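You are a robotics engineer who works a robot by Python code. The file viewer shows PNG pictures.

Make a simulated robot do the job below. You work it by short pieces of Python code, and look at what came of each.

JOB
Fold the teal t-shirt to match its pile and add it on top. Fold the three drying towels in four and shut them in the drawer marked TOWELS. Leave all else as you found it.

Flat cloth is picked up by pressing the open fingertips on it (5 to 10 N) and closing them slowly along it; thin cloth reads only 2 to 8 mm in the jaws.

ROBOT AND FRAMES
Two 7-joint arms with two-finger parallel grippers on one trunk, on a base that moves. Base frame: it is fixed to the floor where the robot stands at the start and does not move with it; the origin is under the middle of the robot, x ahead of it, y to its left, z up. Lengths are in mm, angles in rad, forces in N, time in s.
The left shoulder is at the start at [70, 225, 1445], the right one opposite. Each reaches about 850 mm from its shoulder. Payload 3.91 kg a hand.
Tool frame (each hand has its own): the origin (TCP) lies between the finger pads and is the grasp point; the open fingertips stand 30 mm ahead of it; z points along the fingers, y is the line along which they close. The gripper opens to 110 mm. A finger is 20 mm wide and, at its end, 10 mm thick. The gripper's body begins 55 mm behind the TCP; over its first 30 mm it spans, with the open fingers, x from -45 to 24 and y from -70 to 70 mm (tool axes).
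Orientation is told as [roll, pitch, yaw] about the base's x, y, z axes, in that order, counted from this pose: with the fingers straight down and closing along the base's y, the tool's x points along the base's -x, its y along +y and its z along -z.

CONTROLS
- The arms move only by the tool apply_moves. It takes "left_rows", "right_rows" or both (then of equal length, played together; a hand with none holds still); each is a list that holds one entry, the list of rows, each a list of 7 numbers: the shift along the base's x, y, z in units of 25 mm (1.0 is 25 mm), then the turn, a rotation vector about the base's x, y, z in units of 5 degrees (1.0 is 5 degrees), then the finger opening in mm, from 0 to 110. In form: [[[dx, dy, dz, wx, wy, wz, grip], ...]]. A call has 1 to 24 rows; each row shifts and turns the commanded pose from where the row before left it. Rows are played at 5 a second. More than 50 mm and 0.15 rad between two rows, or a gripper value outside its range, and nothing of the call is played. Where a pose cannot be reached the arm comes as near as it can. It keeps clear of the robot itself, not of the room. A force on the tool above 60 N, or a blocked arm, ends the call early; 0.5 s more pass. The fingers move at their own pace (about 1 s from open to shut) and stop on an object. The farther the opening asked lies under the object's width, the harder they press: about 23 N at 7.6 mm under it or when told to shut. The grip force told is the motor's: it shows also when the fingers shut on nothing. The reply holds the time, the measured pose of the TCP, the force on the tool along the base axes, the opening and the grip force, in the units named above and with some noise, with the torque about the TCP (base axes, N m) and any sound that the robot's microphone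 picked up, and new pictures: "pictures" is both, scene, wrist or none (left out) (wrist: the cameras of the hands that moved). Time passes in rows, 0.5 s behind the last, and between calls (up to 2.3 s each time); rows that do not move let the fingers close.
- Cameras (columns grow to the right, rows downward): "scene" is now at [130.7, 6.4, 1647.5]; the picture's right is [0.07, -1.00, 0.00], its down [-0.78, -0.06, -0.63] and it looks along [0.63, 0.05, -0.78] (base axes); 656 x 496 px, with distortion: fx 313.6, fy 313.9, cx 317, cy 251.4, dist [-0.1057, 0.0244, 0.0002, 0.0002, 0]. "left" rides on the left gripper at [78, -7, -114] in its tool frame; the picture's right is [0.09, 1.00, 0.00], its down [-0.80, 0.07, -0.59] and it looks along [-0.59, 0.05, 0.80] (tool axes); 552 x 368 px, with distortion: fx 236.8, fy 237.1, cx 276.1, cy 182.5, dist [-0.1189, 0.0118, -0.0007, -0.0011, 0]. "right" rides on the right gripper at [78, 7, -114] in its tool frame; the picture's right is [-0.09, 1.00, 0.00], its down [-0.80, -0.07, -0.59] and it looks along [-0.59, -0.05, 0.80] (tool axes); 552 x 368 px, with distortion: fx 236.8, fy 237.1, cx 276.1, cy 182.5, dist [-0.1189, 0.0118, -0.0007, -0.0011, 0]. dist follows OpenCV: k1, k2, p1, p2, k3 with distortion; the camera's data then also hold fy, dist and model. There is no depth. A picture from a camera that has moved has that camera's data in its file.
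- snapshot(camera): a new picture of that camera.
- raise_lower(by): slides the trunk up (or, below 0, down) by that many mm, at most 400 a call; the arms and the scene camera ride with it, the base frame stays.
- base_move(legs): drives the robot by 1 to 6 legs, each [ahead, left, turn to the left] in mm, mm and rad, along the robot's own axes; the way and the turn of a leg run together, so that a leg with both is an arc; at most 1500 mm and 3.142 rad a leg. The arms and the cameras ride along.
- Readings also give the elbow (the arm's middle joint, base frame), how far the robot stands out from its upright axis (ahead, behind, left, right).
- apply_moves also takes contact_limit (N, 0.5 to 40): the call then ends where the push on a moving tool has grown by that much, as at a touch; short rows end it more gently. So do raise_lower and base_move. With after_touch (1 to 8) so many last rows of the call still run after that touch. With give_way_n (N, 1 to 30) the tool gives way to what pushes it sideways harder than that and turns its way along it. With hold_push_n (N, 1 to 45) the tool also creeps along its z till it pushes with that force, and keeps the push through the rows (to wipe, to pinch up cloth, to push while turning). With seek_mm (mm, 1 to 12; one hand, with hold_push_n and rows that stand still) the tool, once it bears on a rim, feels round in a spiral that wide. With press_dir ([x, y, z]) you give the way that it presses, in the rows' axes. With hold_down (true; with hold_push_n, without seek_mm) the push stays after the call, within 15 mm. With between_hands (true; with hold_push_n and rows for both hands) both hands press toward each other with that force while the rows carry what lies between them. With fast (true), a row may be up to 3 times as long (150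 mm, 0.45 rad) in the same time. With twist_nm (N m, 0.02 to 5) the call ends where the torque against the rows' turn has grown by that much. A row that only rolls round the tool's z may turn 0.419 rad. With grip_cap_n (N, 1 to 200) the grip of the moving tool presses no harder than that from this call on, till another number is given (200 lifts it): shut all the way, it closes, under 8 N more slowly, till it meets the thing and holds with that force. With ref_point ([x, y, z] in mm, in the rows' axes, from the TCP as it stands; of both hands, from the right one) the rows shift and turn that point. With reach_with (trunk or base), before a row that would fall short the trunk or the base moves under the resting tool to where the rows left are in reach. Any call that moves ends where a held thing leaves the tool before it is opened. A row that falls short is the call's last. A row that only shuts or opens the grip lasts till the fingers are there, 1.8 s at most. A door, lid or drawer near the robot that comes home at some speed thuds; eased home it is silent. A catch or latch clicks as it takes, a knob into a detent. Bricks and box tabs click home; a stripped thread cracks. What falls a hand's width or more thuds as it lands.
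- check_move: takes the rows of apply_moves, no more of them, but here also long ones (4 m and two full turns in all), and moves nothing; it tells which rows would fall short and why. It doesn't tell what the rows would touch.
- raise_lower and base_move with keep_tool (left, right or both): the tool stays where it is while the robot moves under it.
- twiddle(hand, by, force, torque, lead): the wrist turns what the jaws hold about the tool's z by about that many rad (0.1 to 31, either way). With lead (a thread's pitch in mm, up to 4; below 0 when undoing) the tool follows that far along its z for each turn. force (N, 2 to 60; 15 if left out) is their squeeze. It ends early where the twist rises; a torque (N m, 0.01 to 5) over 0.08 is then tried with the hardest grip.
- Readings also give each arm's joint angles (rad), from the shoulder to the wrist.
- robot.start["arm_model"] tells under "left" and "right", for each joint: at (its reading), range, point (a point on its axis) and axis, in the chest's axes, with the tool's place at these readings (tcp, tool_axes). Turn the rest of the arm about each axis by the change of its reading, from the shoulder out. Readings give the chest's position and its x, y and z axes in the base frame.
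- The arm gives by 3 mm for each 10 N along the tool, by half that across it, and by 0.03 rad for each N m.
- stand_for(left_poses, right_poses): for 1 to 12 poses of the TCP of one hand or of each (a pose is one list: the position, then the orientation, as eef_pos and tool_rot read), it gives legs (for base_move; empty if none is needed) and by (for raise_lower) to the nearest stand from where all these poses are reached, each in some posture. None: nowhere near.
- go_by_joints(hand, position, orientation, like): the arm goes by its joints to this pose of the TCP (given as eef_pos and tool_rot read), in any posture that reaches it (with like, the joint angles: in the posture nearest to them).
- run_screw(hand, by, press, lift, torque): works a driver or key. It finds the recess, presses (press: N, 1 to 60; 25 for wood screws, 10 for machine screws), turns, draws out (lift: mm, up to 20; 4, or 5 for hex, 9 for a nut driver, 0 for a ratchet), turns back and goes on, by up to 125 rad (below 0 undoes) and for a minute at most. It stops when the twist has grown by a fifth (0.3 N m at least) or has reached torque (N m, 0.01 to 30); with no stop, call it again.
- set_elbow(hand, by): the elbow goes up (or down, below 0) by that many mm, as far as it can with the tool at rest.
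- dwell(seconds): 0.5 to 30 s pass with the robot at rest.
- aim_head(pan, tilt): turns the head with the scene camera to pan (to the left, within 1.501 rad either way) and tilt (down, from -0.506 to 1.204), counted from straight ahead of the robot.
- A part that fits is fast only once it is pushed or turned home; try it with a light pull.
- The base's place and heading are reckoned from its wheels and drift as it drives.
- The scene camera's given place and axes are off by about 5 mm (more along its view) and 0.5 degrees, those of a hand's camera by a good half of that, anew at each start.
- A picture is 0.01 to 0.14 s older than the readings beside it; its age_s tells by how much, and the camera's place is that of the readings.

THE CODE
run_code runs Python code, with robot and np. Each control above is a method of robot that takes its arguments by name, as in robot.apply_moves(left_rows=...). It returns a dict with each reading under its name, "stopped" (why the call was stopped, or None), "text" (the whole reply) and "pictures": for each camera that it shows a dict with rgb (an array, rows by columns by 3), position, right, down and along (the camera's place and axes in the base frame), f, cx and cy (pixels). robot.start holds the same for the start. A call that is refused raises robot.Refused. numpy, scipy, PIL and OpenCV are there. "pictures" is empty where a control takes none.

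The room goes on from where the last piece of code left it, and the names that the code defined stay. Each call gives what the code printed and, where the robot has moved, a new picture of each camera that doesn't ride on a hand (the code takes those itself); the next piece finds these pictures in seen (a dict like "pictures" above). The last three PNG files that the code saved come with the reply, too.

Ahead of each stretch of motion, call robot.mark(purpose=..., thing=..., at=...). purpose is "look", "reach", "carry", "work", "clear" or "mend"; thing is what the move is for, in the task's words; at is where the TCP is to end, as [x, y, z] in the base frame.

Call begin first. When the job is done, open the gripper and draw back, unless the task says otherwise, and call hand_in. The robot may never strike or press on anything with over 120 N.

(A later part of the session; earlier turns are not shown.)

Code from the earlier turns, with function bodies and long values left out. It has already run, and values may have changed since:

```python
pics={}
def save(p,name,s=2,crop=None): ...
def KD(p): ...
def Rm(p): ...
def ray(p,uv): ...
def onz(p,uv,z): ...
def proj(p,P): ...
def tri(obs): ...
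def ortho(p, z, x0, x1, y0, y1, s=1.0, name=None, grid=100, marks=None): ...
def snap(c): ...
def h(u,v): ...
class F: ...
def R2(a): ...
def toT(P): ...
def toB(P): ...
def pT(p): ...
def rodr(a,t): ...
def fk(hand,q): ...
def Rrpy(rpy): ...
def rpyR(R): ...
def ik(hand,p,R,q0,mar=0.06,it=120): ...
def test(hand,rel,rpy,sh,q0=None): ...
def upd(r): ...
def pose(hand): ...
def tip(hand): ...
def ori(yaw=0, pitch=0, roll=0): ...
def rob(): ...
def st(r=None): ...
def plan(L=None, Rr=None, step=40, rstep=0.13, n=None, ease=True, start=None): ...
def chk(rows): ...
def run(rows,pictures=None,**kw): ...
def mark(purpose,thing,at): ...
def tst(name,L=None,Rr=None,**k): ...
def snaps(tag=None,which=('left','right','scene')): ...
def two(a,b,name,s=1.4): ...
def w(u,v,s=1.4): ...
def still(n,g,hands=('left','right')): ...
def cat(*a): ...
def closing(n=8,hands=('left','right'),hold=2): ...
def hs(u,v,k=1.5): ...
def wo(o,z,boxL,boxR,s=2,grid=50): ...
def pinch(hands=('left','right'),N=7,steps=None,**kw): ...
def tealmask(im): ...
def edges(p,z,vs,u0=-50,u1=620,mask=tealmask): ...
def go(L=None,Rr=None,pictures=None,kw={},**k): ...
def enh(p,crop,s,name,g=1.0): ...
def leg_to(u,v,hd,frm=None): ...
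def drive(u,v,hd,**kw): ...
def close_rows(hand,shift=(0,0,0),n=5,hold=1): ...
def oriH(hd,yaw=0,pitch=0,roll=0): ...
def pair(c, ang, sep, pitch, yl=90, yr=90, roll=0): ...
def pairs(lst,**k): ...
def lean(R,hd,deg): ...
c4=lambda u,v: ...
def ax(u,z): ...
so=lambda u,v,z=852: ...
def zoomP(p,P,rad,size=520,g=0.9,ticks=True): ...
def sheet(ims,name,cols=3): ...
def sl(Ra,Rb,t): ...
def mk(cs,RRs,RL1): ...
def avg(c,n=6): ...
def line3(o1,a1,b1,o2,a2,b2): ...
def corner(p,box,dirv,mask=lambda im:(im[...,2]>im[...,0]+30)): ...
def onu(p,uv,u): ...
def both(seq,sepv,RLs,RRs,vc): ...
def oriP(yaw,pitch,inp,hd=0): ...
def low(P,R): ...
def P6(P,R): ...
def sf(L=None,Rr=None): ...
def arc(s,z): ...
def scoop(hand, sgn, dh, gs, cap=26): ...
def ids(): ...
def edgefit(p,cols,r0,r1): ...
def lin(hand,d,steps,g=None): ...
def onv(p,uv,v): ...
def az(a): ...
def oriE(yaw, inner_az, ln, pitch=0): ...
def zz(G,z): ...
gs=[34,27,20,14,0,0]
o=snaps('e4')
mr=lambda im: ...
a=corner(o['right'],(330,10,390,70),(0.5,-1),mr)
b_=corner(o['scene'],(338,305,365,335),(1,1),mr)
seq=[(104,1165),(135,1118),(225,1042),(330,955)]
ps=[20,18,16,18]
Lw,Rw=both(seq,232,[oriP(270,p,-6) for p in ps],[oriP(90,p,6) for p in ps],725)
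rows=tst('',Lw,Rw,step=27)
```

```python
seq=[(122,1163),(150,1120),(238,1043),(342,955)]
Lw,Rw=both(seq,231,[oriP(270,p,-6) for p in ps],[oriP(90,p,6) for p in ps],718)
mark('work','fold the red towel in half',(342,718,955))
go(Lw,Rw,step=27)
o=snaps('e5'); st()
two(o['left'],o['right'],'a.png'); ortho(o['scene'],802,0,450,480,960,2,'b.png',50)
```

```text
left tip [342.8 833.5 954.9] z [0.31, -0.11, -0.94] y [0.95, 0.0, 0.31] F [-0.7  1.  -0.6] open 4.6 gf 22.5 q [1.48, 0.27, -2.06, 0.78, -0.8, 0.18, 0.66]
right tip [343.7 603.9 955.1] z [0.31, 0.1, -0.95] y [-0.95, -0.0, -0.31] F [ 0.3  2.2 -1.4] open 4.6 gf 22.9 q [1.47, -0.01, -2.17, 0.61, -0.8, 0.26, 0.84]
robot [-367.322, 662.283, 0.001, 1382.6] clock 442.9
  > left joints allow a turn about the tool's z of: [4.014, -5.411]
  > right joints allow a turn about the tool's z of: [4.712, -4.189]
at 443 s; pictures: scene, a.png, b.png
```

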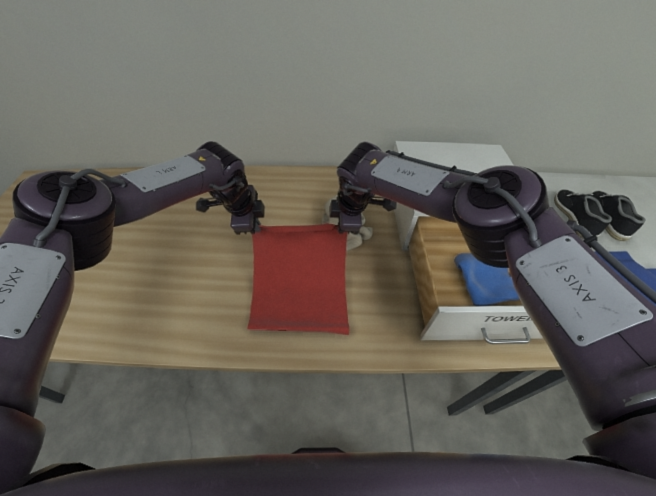

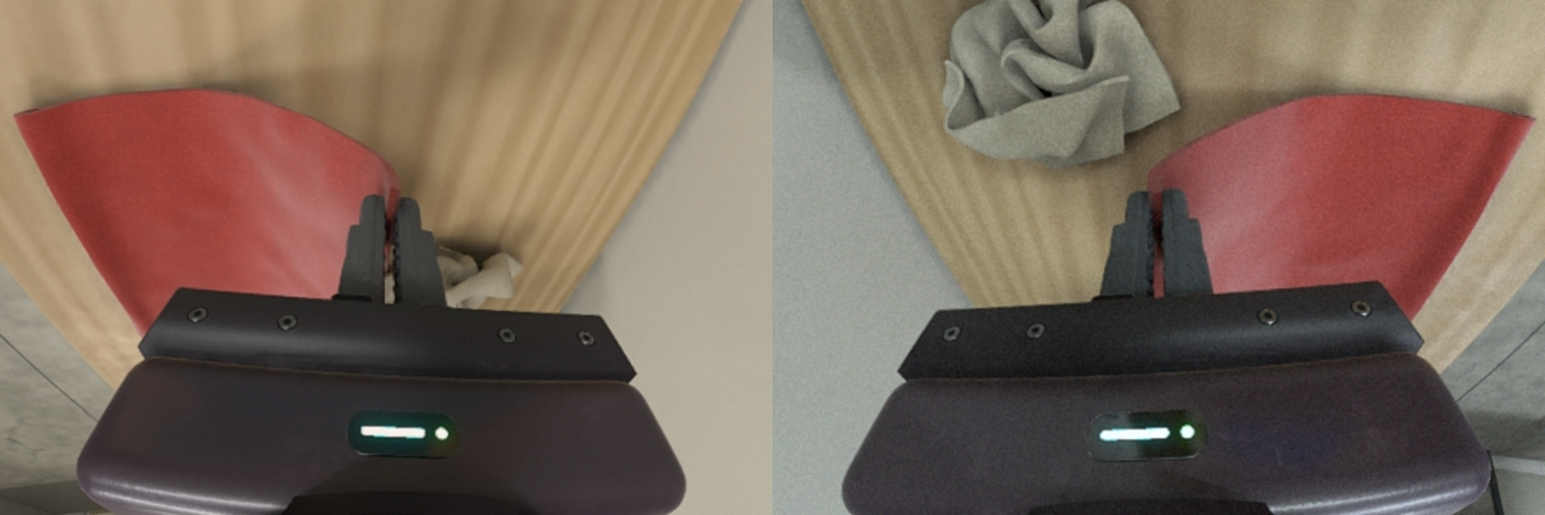

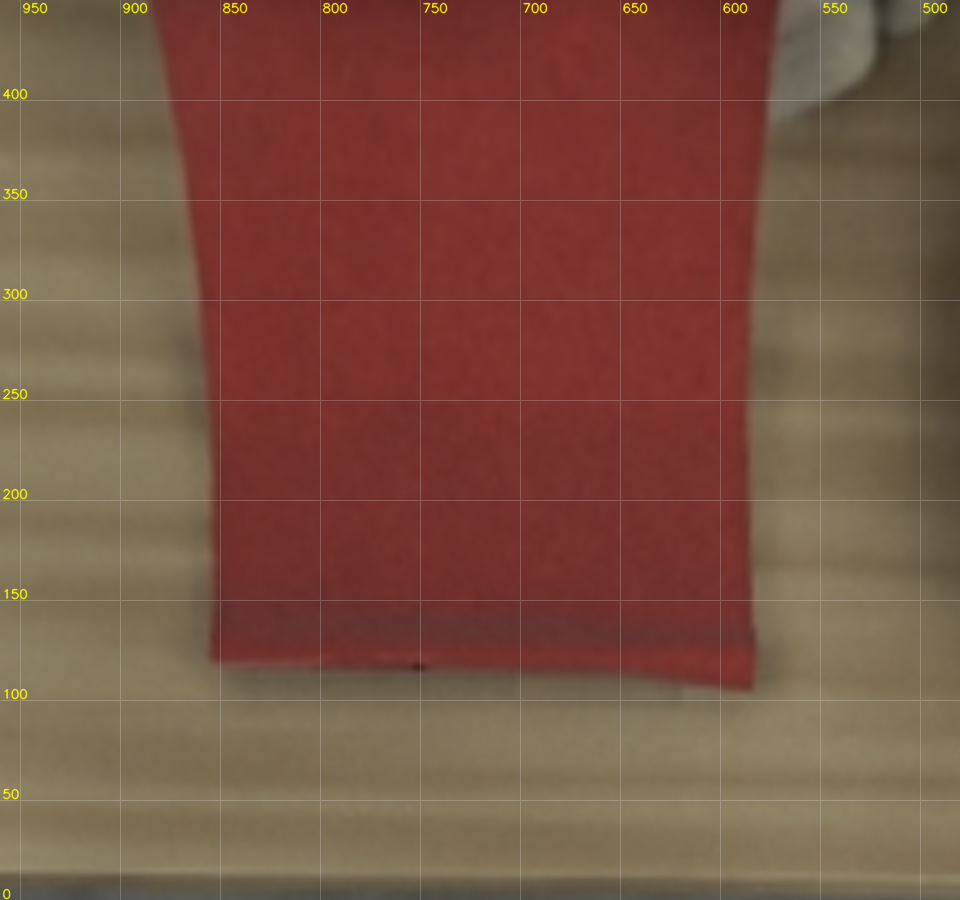

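```python
o={c:avg(c,6) for c in ('left','right','scene')}; pics['e5']=o
sheet([enh(o['left'],(0,50,130,180),5,None,0.8),enh(o['right'],(422,50,552,180),5,None,0.8)],'a.png',2)
enh(o['scene'],(240,300,360,345),10,'b.png',0.7)
print(tri([(o['left'],w(15,115)),(o['scene'],(248.3,329))]),tri([(o['right'],w(1535,119)),(o['scene'],(349,333.5))]))
```

```text
(array([113.7, 850.2, 811. ]), [array([0.9, 0.8]), array([-0.3,  0.1])]) (array([104.4, 584.7, 809.2]), [array([ 1.1, -1.4]), array([-0.6, -0.2])])
at 444 s; pictures: a.png, b.png
```

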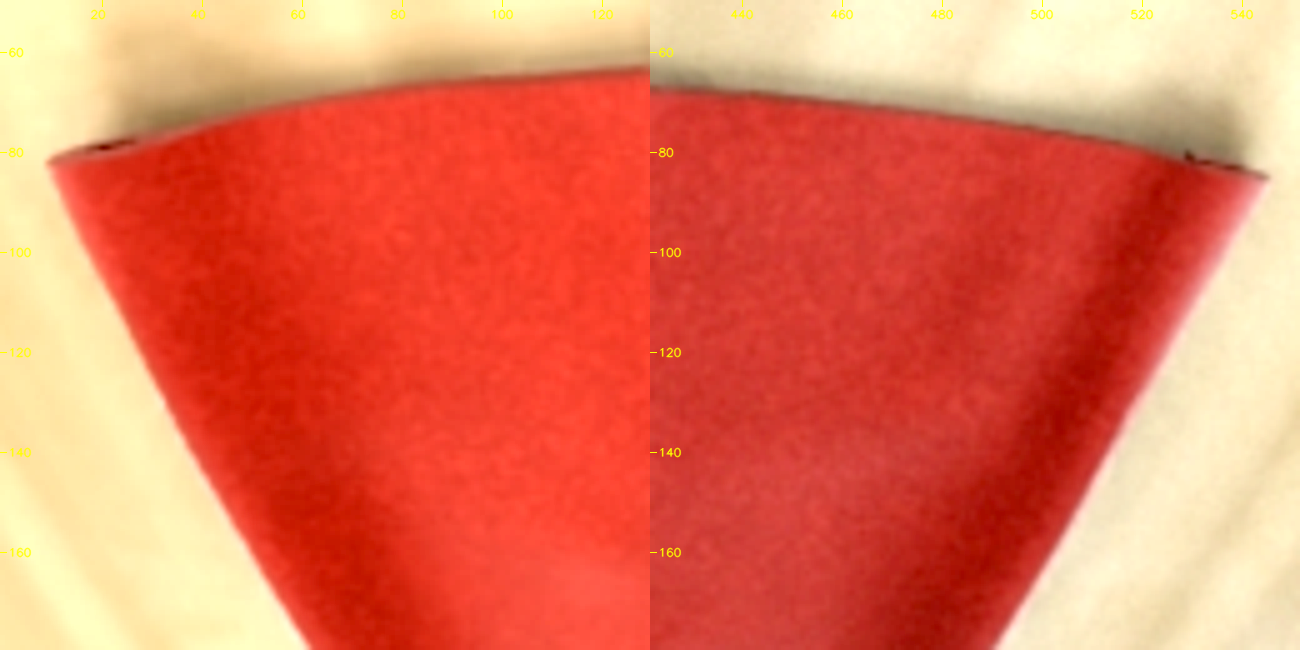

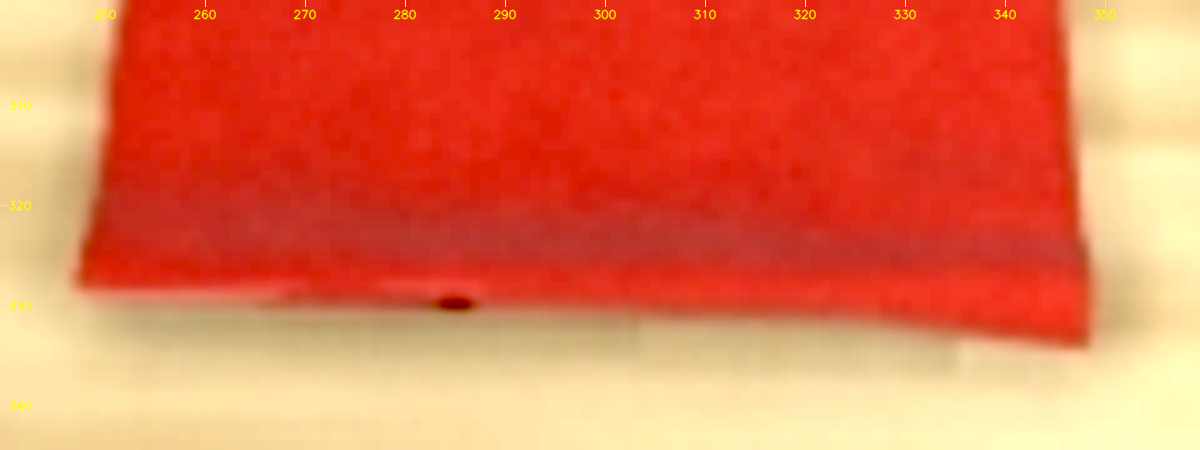

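```python
Lw,Rw=both([(405,955)],231,[oriP(270,36,-6)],[oriP(90,36,6)],718)
mark('mend','tucked edge of the red towel',(405,718,955))
go(Lw,Rw,step=16)
o={c:avg(c,3) for c in ('left','right','scene')}; st()
two(o['left'],o['right'],'a.png'); ortho(o['scene'],802,0,450,480,960,2,'b.png',50)
```

```text
left tip [405.9 833.5 954.6] z [0.59, -0.1, -0.8] y [0.81, 0.0, 0.59] F [-2.5 -0.7 -3.1] open 4.6 gf 23.0 q [1.4, 0.28, -2.05, 0.76, -0.49, -0.04, 0.61]
right tip [403.4 601.2 954.6] z [0.59, 0.11, -0.8] y [-0.81, 0.0, -0.59] F [ 3.4  3.3 -0.7] open 4.6 gf 23.6 q [1.4, 0.03, -2.18, 0.63, -0.52, -0.02, 0.82]
robot [-367.322, 662.283, 0.001, 1382.5] clock 446.1
  > left joints allow a turn about the tool's z of: [4.014, -5.061]
  > right joints allow a turn about the tool's z of: [4.712, -4.014]
at 446 s; pictures: scene, a.png, b.png
```

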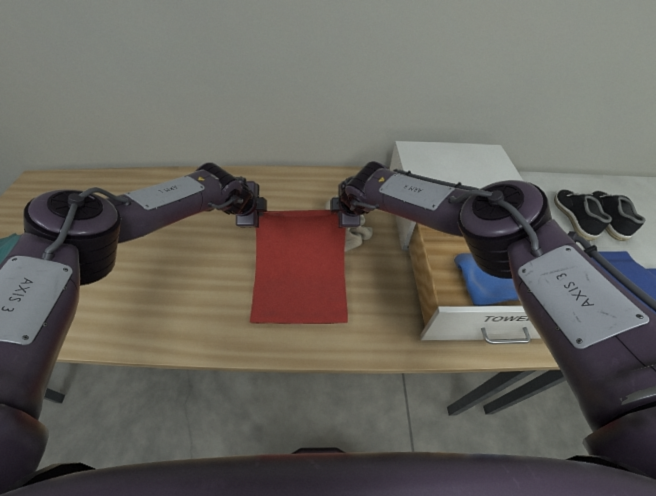

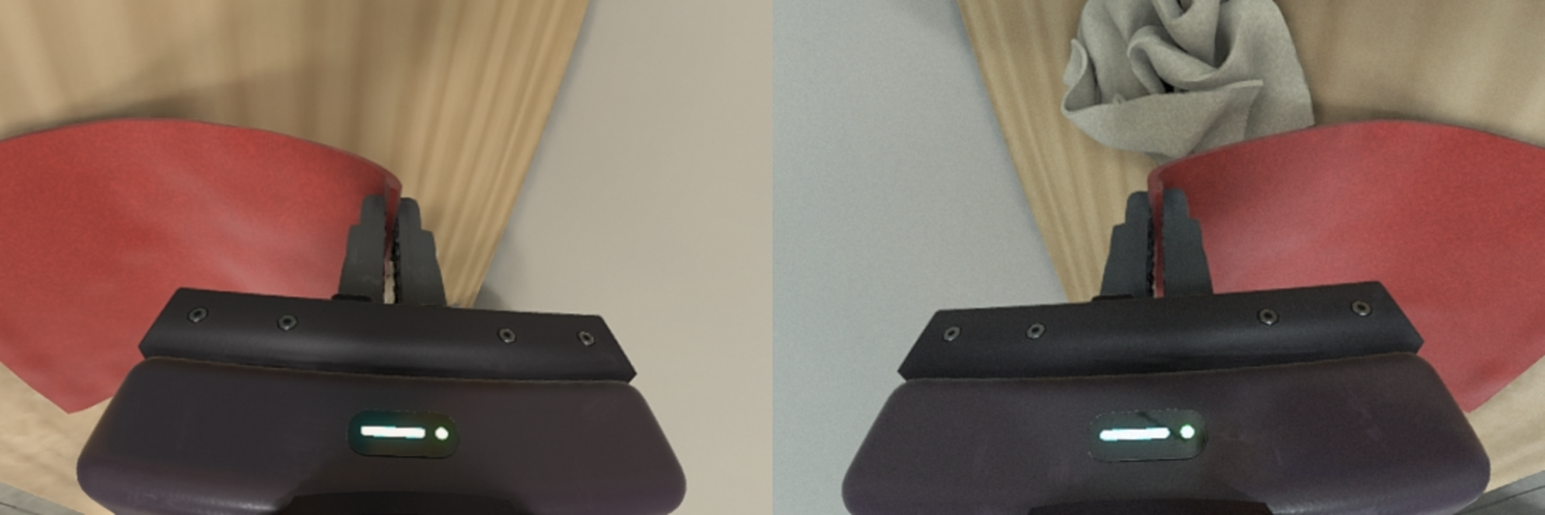

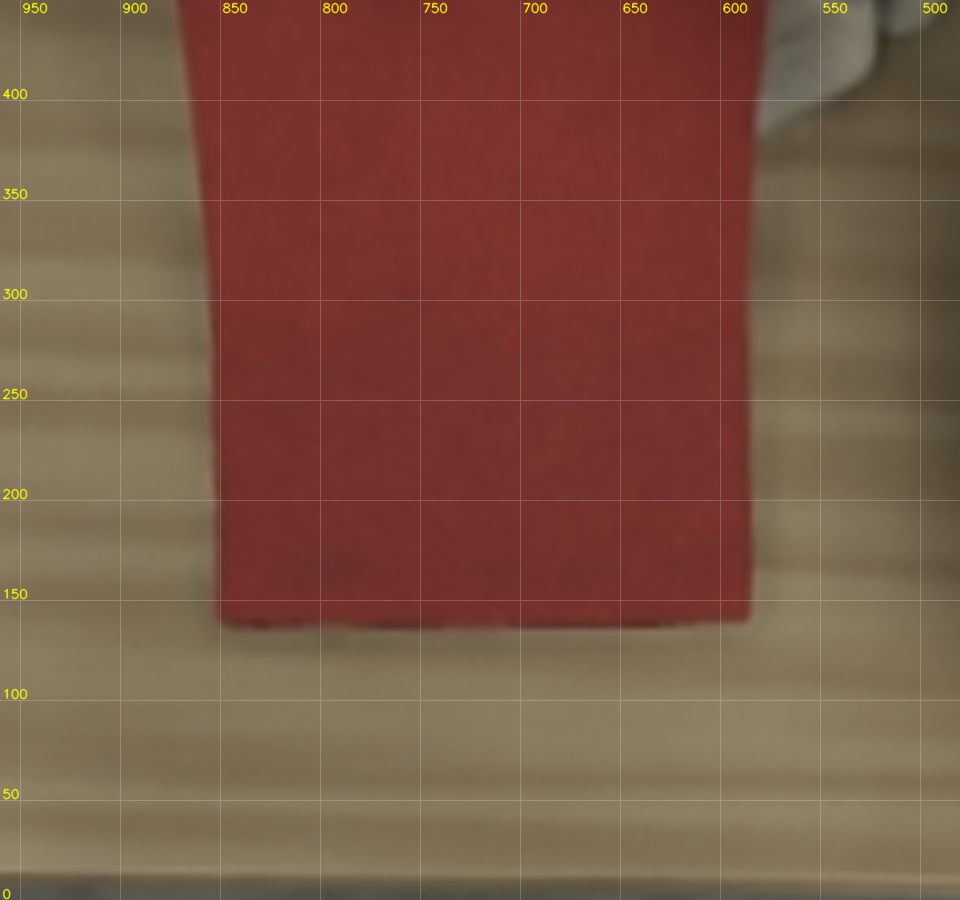

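```python
seq=[(340,948),(258,908),(192,854),(165,822)]; ps=[30,32,35,36]
Lw,Rw=both(seq,231,[oriP(270,p,-6) for p in ps],[oriP(90,p,6) for p in ps],718.5)
mark('work','fold the red towel in half',(165,718,822))
print(low(*Lw[-1][:2]))
go(Lw,Rw,step=25)
o=snaps('e6'); st()
two(o['left'],o['right'],'a.png'); ortho(o['scene'],806,50,400,480,960,2,'b.png',50)
```

```text
847.2151998068484
left tip [164.3 834.5 822.7] z [0.58, -0.1, -0.81] y [0.81, 0.0, 0.58] F [-2.   0.2 -2. ] open 4.6 gf 23.3 q [1.15, 0.67, -2.15, 1.53, -0.09, -0.61, 0.51]
right tip [165.4 603.3 821.7] z [0.58, 0.1, -0.81] y [-0.81, -0.0, -0.59] F [ 2.7  2.3 -1.1] open 4.6 gf 23.0 q [1.2, 0.36, -2.21, 1.43, -0.27, -0.71, 0.81]
robot [-367.322, 662.283, 0.001, 1383.2] clock 450.0
  > left joints allow a turn about the tool's z of: [3.84, -4.712]
  > right joints allow a turn about the tool's z of: [4.538, -4.189]
at 450 s; pictures: scene, a.png, b.png
```

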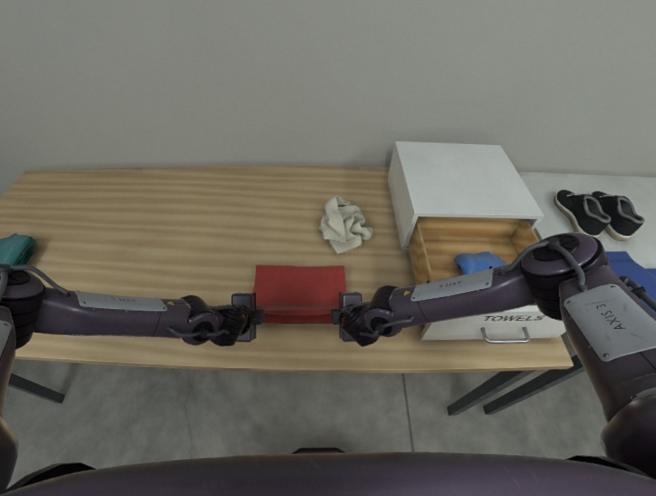

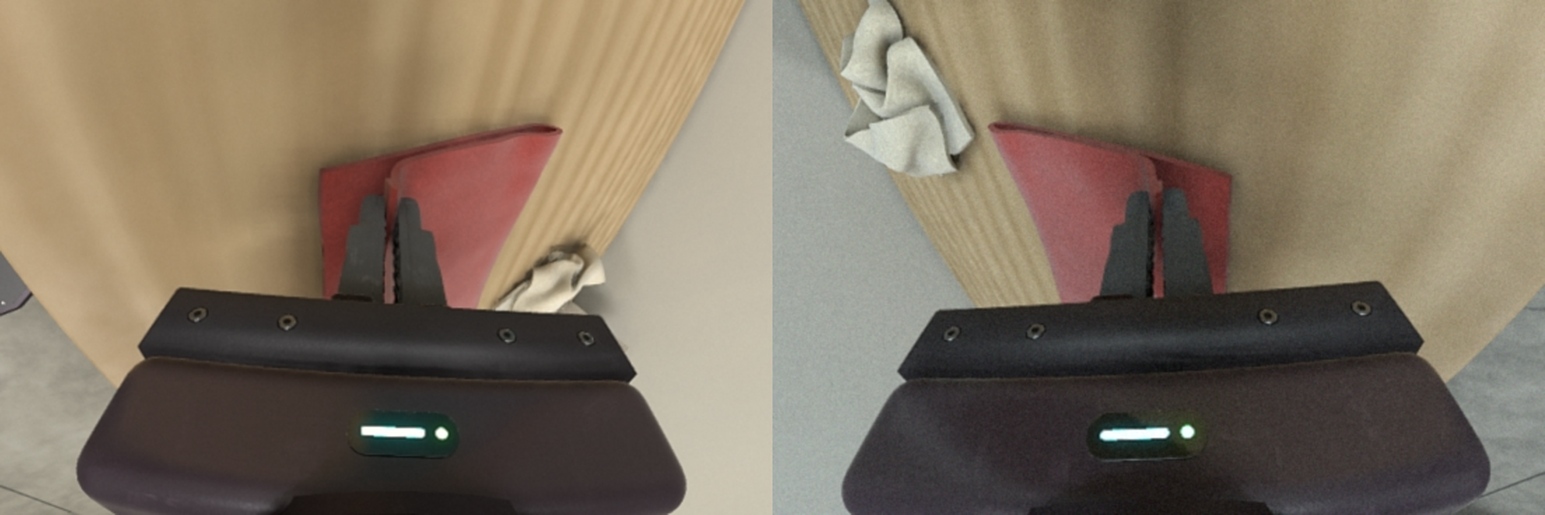

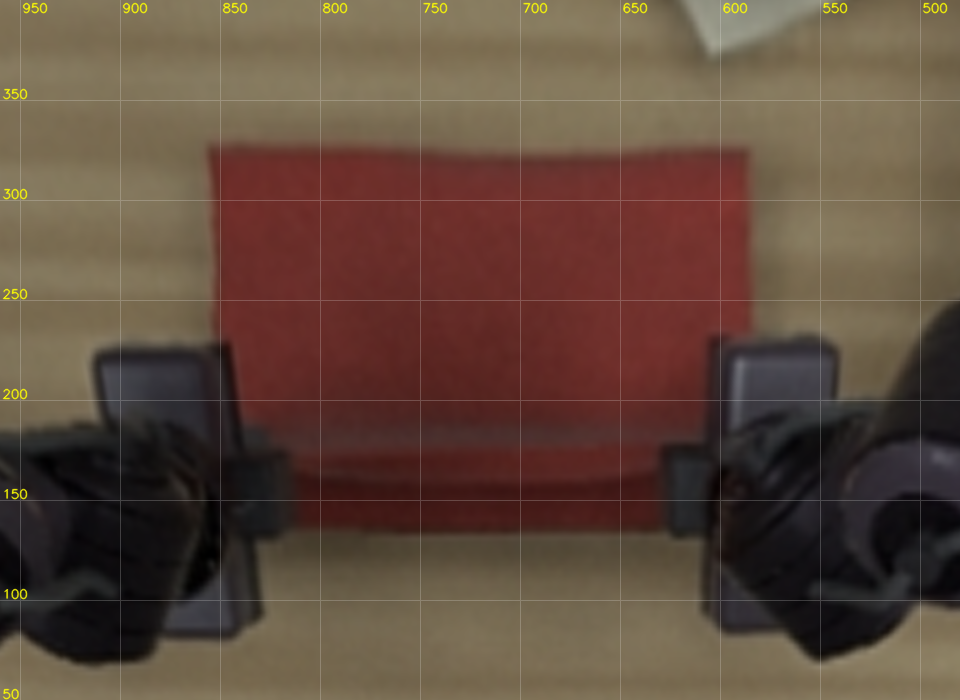

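```python
RL=pose('left')[1]; RR=pose('right')[1]
mark('clear','half-folded red towel',(166,700,930))
rel={'left_rows':[[-0.16,0,-0.03,0,0,0,28.]],'right_rows':[[-0.16,0,-0.03,0,0,0,28.]]}
r=run({k:v+[[0,0,0,0,0,0,28.]] for k,v in rel.items()})
Lw=[((138,834,832),RL,30),((125,815,880),oriP(285,28,-4),34),((145,765,925),oriP(325,14,0),40),((166,712,935),oriP(360,5,2),42)]
Rw=[((138,603,832),RR,30),((120,598,890),oriP(82,30,8),34),((110,575,990),oriP(55,26,12),40),((105,545,1075),oriP(25,24,15),46)]
go(Lw,Rw,step=36)
mark('reach','right edge of the red towel',(228,602,803))
drive(-305,565,0.0)
o=snaps('e7'); two(o['left'],o['right'],'a.png'); ortho(o['scene'],806,50,400,480,960,2,'b.png',50); ortho(o['left'],806,50,400,480,960,2,'c.png',50)
```

```text
left tip [231.  611.6 934.7] z [0.09, 0.04, -1.0] y [0.0, 1.0, 0.04] F [-0.9 -0.7  0. ] open 41.4 gf 0.1 q [1.24, 0.22, -1.56, 1.16, -1.35, -0.37, 2.47]
right tip [ 169.7  446.1 1074. ] z [0.4, 0.26, -0.88] y [-0.48, 0.88, 0.04] F [ 2.6  2.1 -1.7] open 45.2 gf 0.1 q [1.43, 0.99, -1.58, 2.17, -1.07, -0.4, 2.14]
robot [-302.491, 567.748, 0.002, 1382.7] clock 456.9
at 457 s; pictures: scene, a.png, b.png, c.png
```

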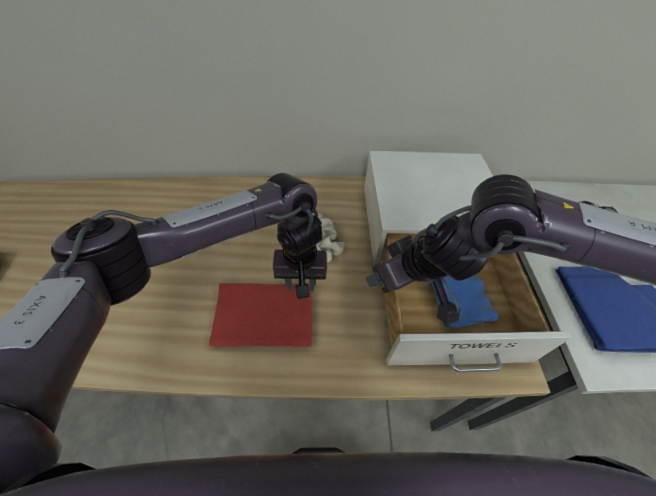

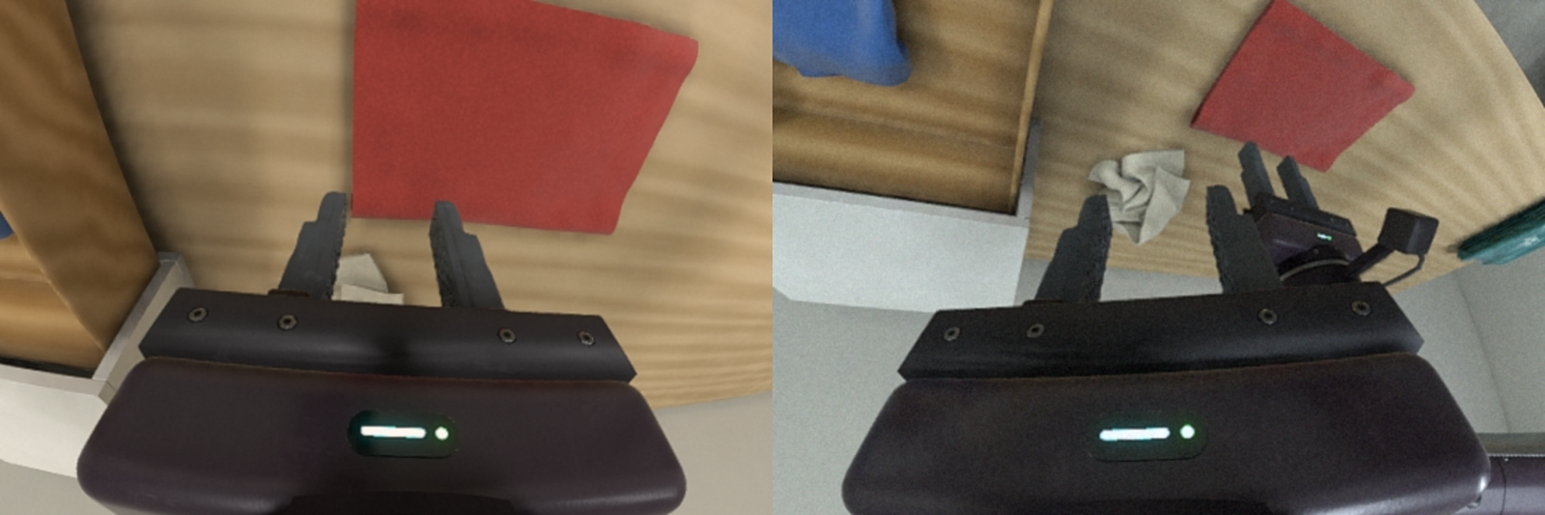

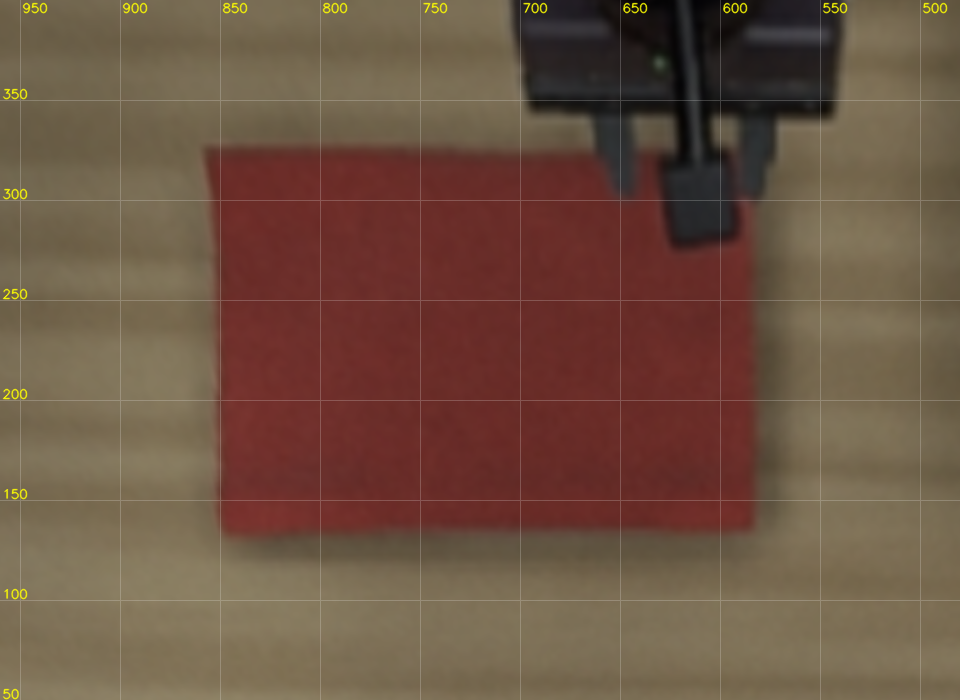

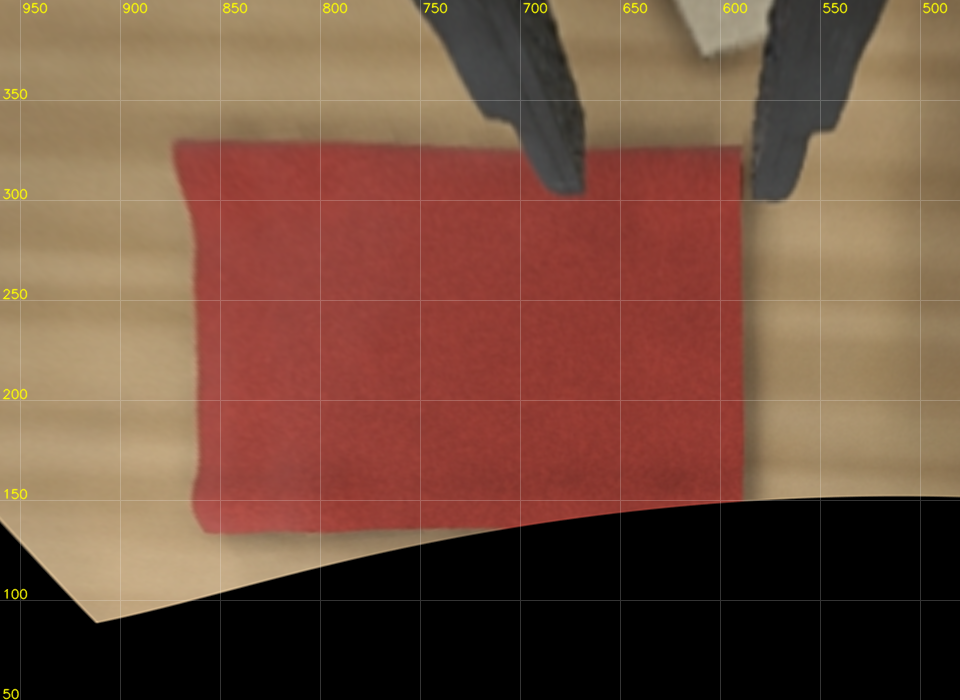

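```python
G=np.array([229,603,0.]); Rg=oriP(360,3,6)
tst('',[(zz(G,835),Rg,42),(zz(G,798),Rg,42),((229,720,897),oriP(360,5,-10),42),((229,820,828),oriP(360,5,-42),42)])
go([(zz(G,840),Rg,42),(zz(G,811),Rg,42)],step=34)
r=run(still(4,None,('left',)),hold_push_n=6,press_dir=[0,0,-1]); st()
o1=snaps('e8',('left',))
r=run(scoop('left',1,5.5,[35,28,21,14,0,0],14),hold_push_n=6,press_dir=[0,0,-1]); st()
o=snaps('e9',('left','right')); two(o1['left'],o['left'],'a.png'); save(zoomP(o['right'],(229,650,810),150,700),'b.png',1)
```

```text
15 every row is in reach
left tip [228.4 605.1 804.6] z [0.05, 0.1, -0.99] y [-0.0, 0.99, 0.1] F [ 1.1 -0.8  3.9] open 41.4 gf 0.2 q [1.05, -0.08, -1.68, 0.57, -1.1, -0.34, 2.19]
right tip [ 169.1  446.9 1074.3] z [0.4, 0.26, -0.88] y [-0.48, 0.88, 0.04] F [ 2.1  1.3 -0.7] open 45.2 gf 0.1 q [1.43, 0.99, -1.58, 2.17, -1.07, -0.39, 2.14]
robot [-302.645, 568.074, 0.002, 1382.8] clock 460.4
  > left joints allow a turn about the tool's z of: [5.76, -2.618]
left tip [229.6 619.3 804.7] z [0.05, 0.25, -0.97] y [-0.0, 0.97, 0.25] F [-0.2 -1.1  8.2] open 11.0 gf 20.5 q [1.03, -0.28, -1.74, 0.24, -1.14, -0.36, 2.12]
right tip [ 169.2  446.8 1074.3] z [0.4, 0.26, -0.88] y [-0.48, 0.88, 0.04] F [ 1.6  2.  -1.2] open 45.2 gf 0.1 q [1.43, 0.99, -1.58, 2.17, -1.07, -0.39, 2.14]
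robot [-302.546, 568.059, 0.002, 1382.7] clock 462.2
  > left joints allow a turn about the tool's z of: [0.698, -2.618]
at 462 s; pictures: scene, a.png, b.png
```

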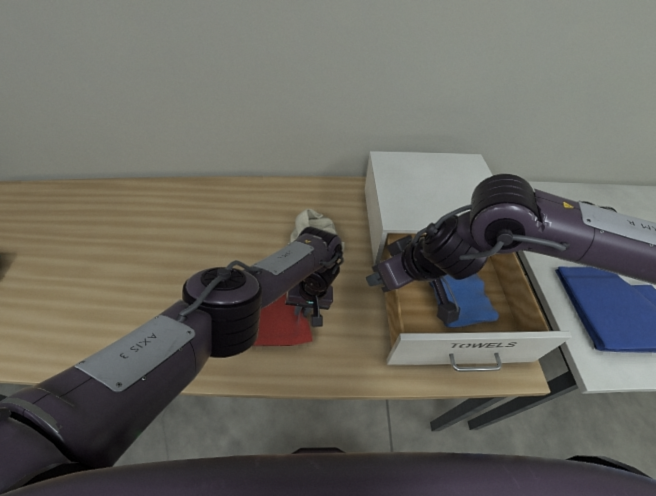

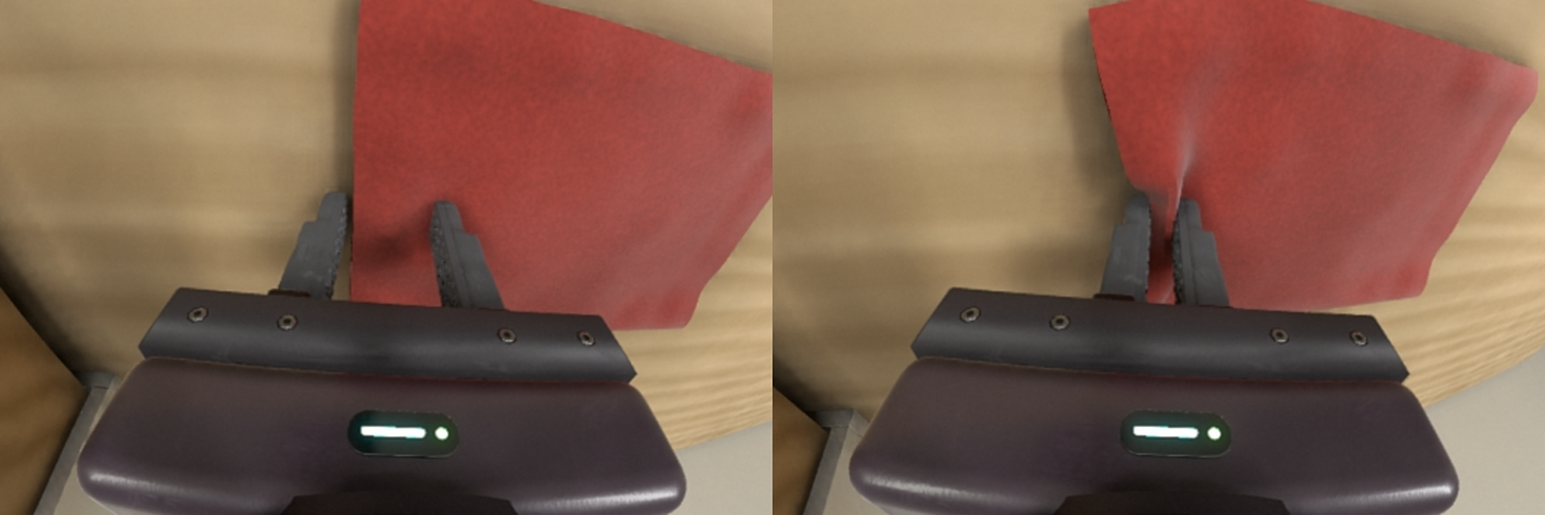

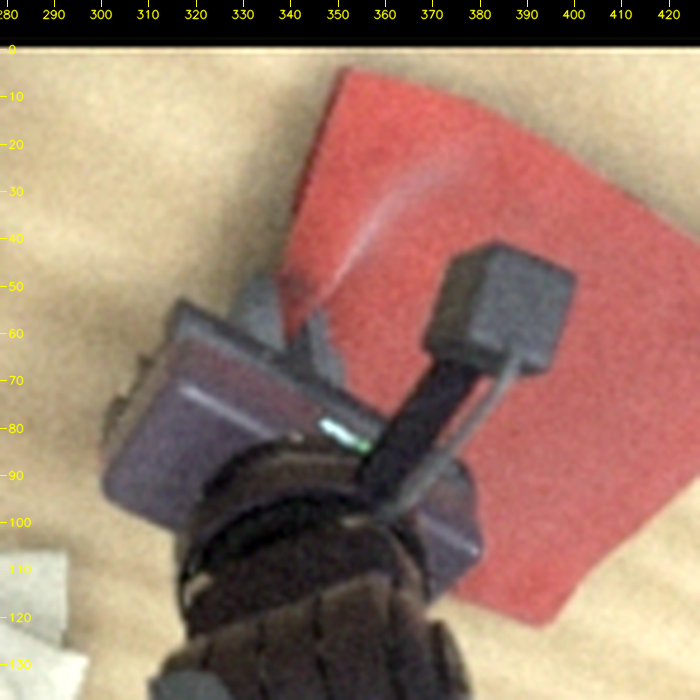

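```python
Lw=[((229,622,832),oriP(360,3,10),0),((229,648,872),oriP(360,4,6),0),((229,692,897),oriP(360,5,-6),0),((229,752,888),oriP(360,5,-22),0),((229,799,855),oriP(360,5,-38),0),((229,822,830),oriP(360,5,-42),0)]
mark('work','fold the red towel in four',(229,822,830))
go(Lw,step=24)
o=snaps('e10'); st(); two(o['left'],o['right'],'a.png'); ortho(o['scene'],812,80,380,620,960,2.5,'b.png',50)
```

```text
left tip [227.7 822.2 829. ] z [0.06, -0.67, -0.74] y [0.05, 0.74, -0.67] F [ 2.4  2.3 -1. ] open 8.7 gf 15.5 q [0.95, 0.64, -1.6, 0.67, -0.82, 0.74, 1.62]
right tip [ 169.3  448.4 1074.3] z [0.4, 0.26, -0.88] y [-0.48, 0.88, 0.04] F [ 1.5  1.4 -0.8] open 45.2 gf 0.0 q [1.43, 1.0, -1.58, 2.17, -1.07, -0.39, 2.14]
robot [-302.645, 568.074, 0.002, 1382.9] clock 465.8
  > left joints allow a turn about the tool's z of: [5.585, -1.745]
at 466 s; pictures: scene, a.png, b.png
```

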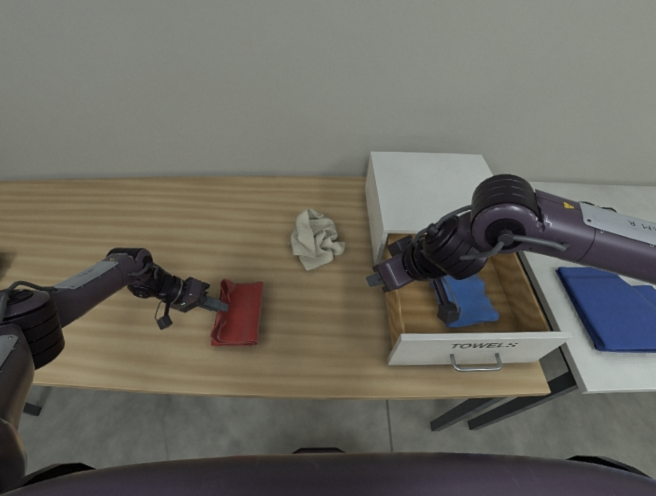

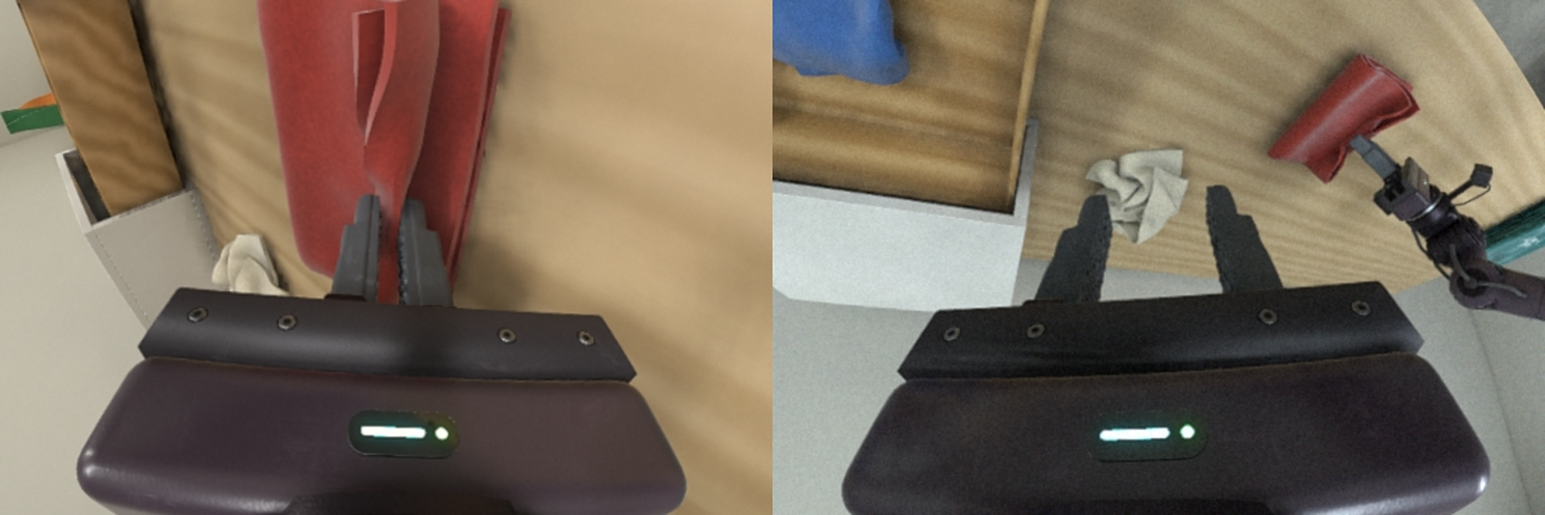

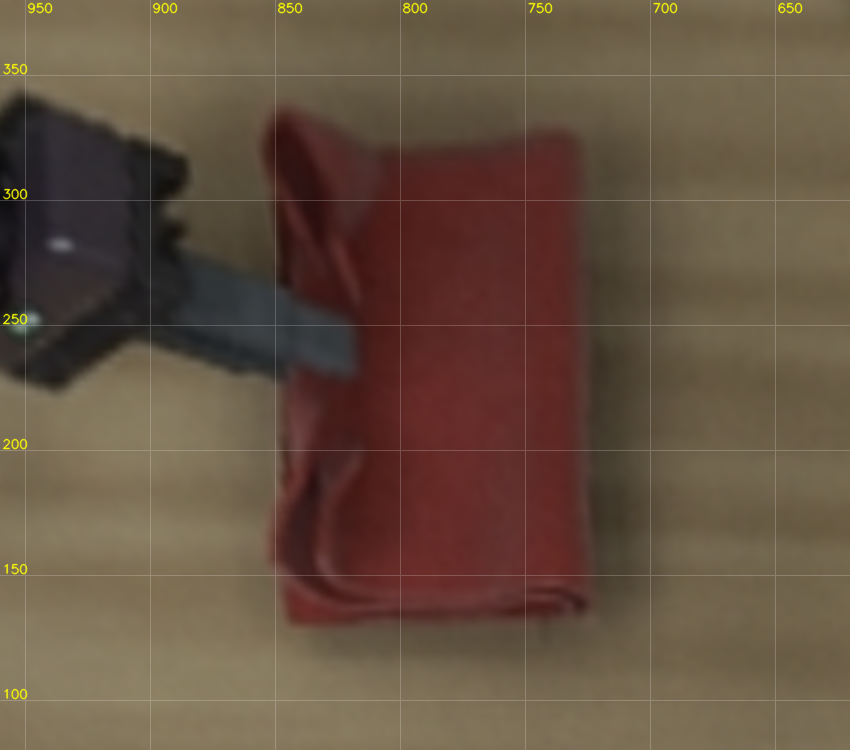

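```python
RL=pose('left')[1]
mark('clear','folded red towel',(200,960,1000))
r=run({'left_rows':[[0,0,-0.1,0,0,0,26.],[0,0,0,0,0,0,26.]]})
go([((228,860,831),RL,28),((222,900,885),oriP(350,10,-32),34),((200,930,1010),oriP(310,20,-15),42)],step=32)
o=snaps('e11'); st(); two(o['left'],o['right'],'a.png'); ortho(o['scene'],812,80,380,620,960,2.5,'b.png',50)
```

```text
left tip [ 199.9  930.6 1010.3] z [0.33, -0.26, -0.91] y [0.78, 0.62, 0.11] F [ 1.7  1.4 -4. ] open 40.7 gf 0.1 q [1.27, 1.39, -1.57, 1.75, -0.87, 0.04, 0.98]
right tip [ 169.5  448.9 1074.3] z [0.4, 0.26, -0.88] y [-0.48, 0.88, 0.04] F [ 2.2  2.4 -0.6] open 45.2 gf 0.2 q [1.43, 0.99, -1.58, 2.16, -1.07, -0.39, 2.13]
robot [-302.645, 568.074, 0.002, 1383.5] clock 469.6
  > left joints allow a turn about the tool's z of: [4.014, -1.92]
at 470 s; pictures: scene, a.png, b.png
```

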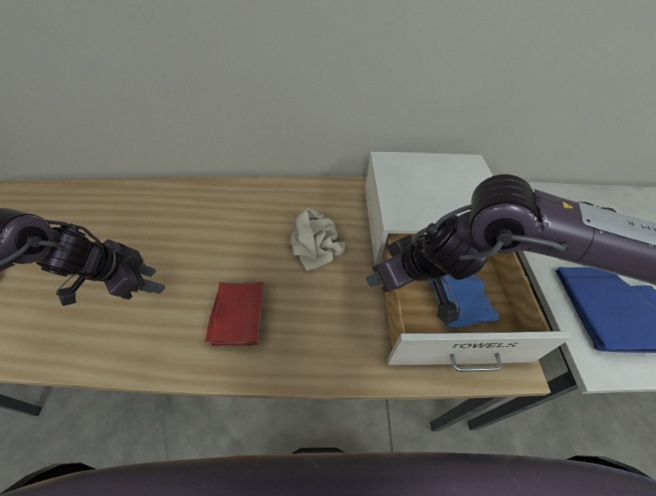

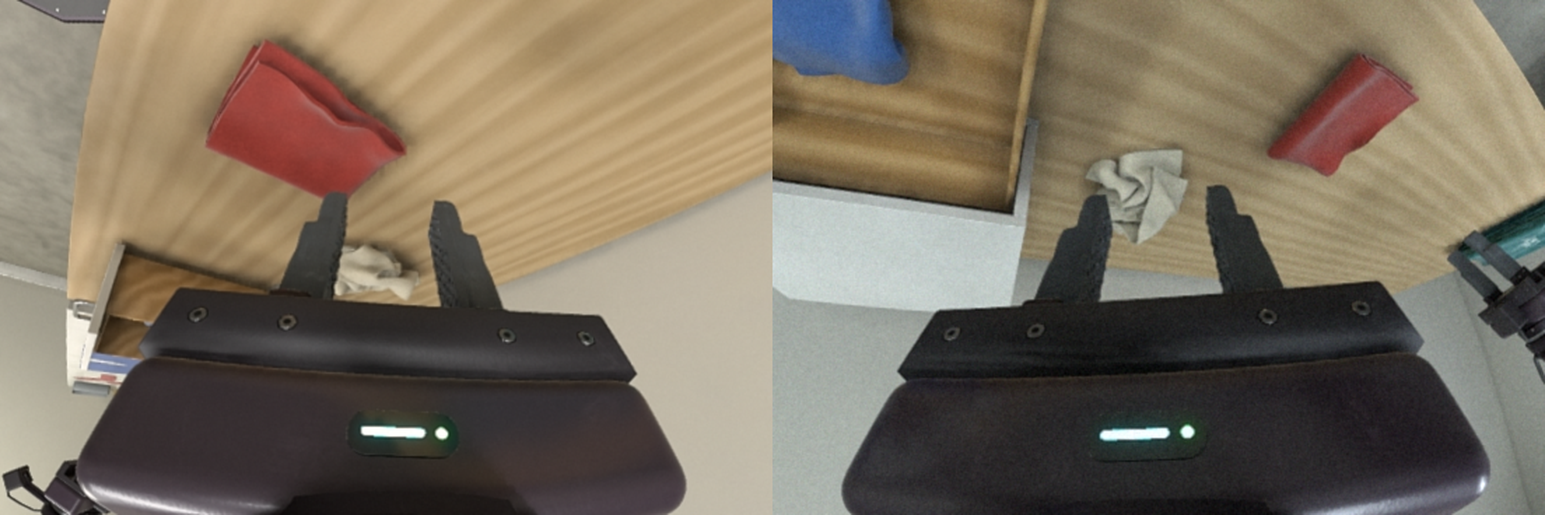

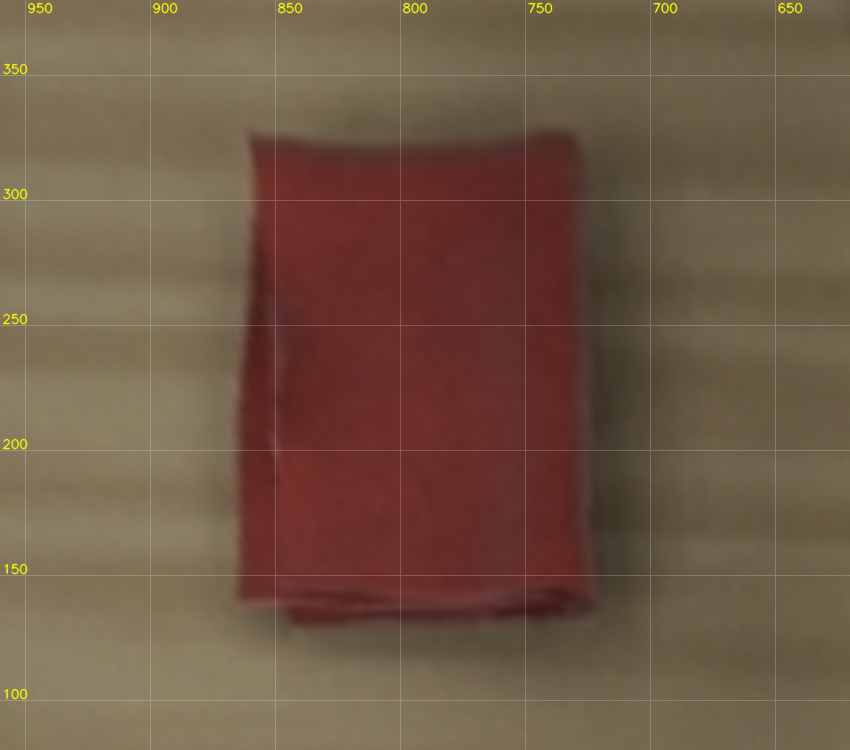

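```python
ortho(o['right'],835,100,430,20,420,2,'a.png',50)
print(onz(o['right'],np.array([w(1050,5),w(1015,195)]),920), onz(o['scene'],np.array([(400,334),(563,333)]),961))
Rn=oriP(90,4,0)
Rw=[((235,320,1010),oriP(70,12,6),60),((255,294,900),Rn,70),((255,292,827),Rn,70)]
tst('',Rr=Rw+[((255,218,827),Rn,70),((250,240,930),Rn,60),((235,420,1010),oriP(45,6,4),56),((230,590,990),oriP(0,4,8),54)],step=35);
```

```text
[[169.6 382.7 920. ]
 [395.2 375.6 920. ]] [[ 99.2 393.9 961. ]
 [ 92.1  21.7 961. ]]
 30 every row is in reach
at 470 s; pictures: scene, a.png
```

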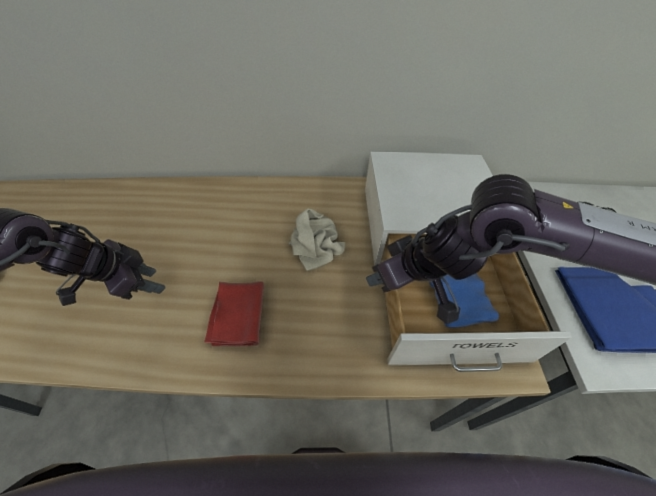

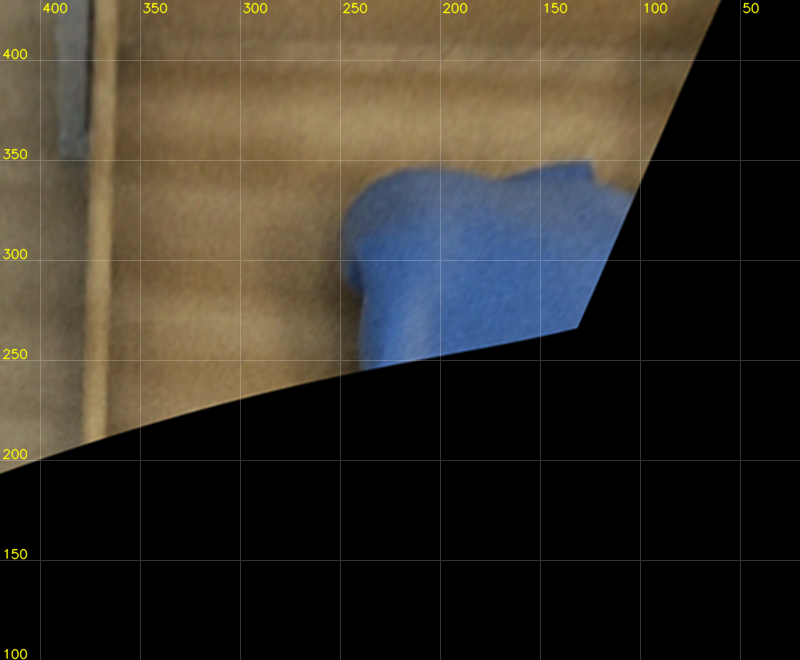

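```python
mark('reach','folded red towel',(229,753,808))
drive(-295,700,0.0)
G=np.array([229,753,0.]); Rg=oriP(0,3,11)
go(Rr=[((222,735,900),oriP(0,5,11),54)],step=36)
o=snaps('e12'); ortho(o['right'],812,80,380,620,960,2,'a.png',25); ortho(o['left'],812,80,380,620,960,2,'b.png',25)
tst('',Rr=[(zz(G,800),Rg,54),((229,772,808),oriP(0,3,26),54)]);
```

```text
left tip [ 208.  1062.1 1009.5] z [0.33, -0.26, -0.91] y [0.78, 0.62, 0.1] F [ 2.  -0.4 -3. ] open 40.7 gf 0.0 q [1.27, 1.39, -1.57, 1.75, -0.87, 0.04, 0.98]
right tip [ 176.3  580.9 1074.6] z [0.4, 0.25, -0.88] y [-0.47, 0.88, 0.04] F [1.5 1.1 0.9] open 45.2 gf 0.0 q [1.43, 0.99, -1.58, 2.16, -1.07, -0.39, 2.14]
robot [-297.027, 700.685, 0.002, 1383.5] clock 471.5
 6 every row is in reach
at 474 s; pictures: scene, a.png, b.png
```

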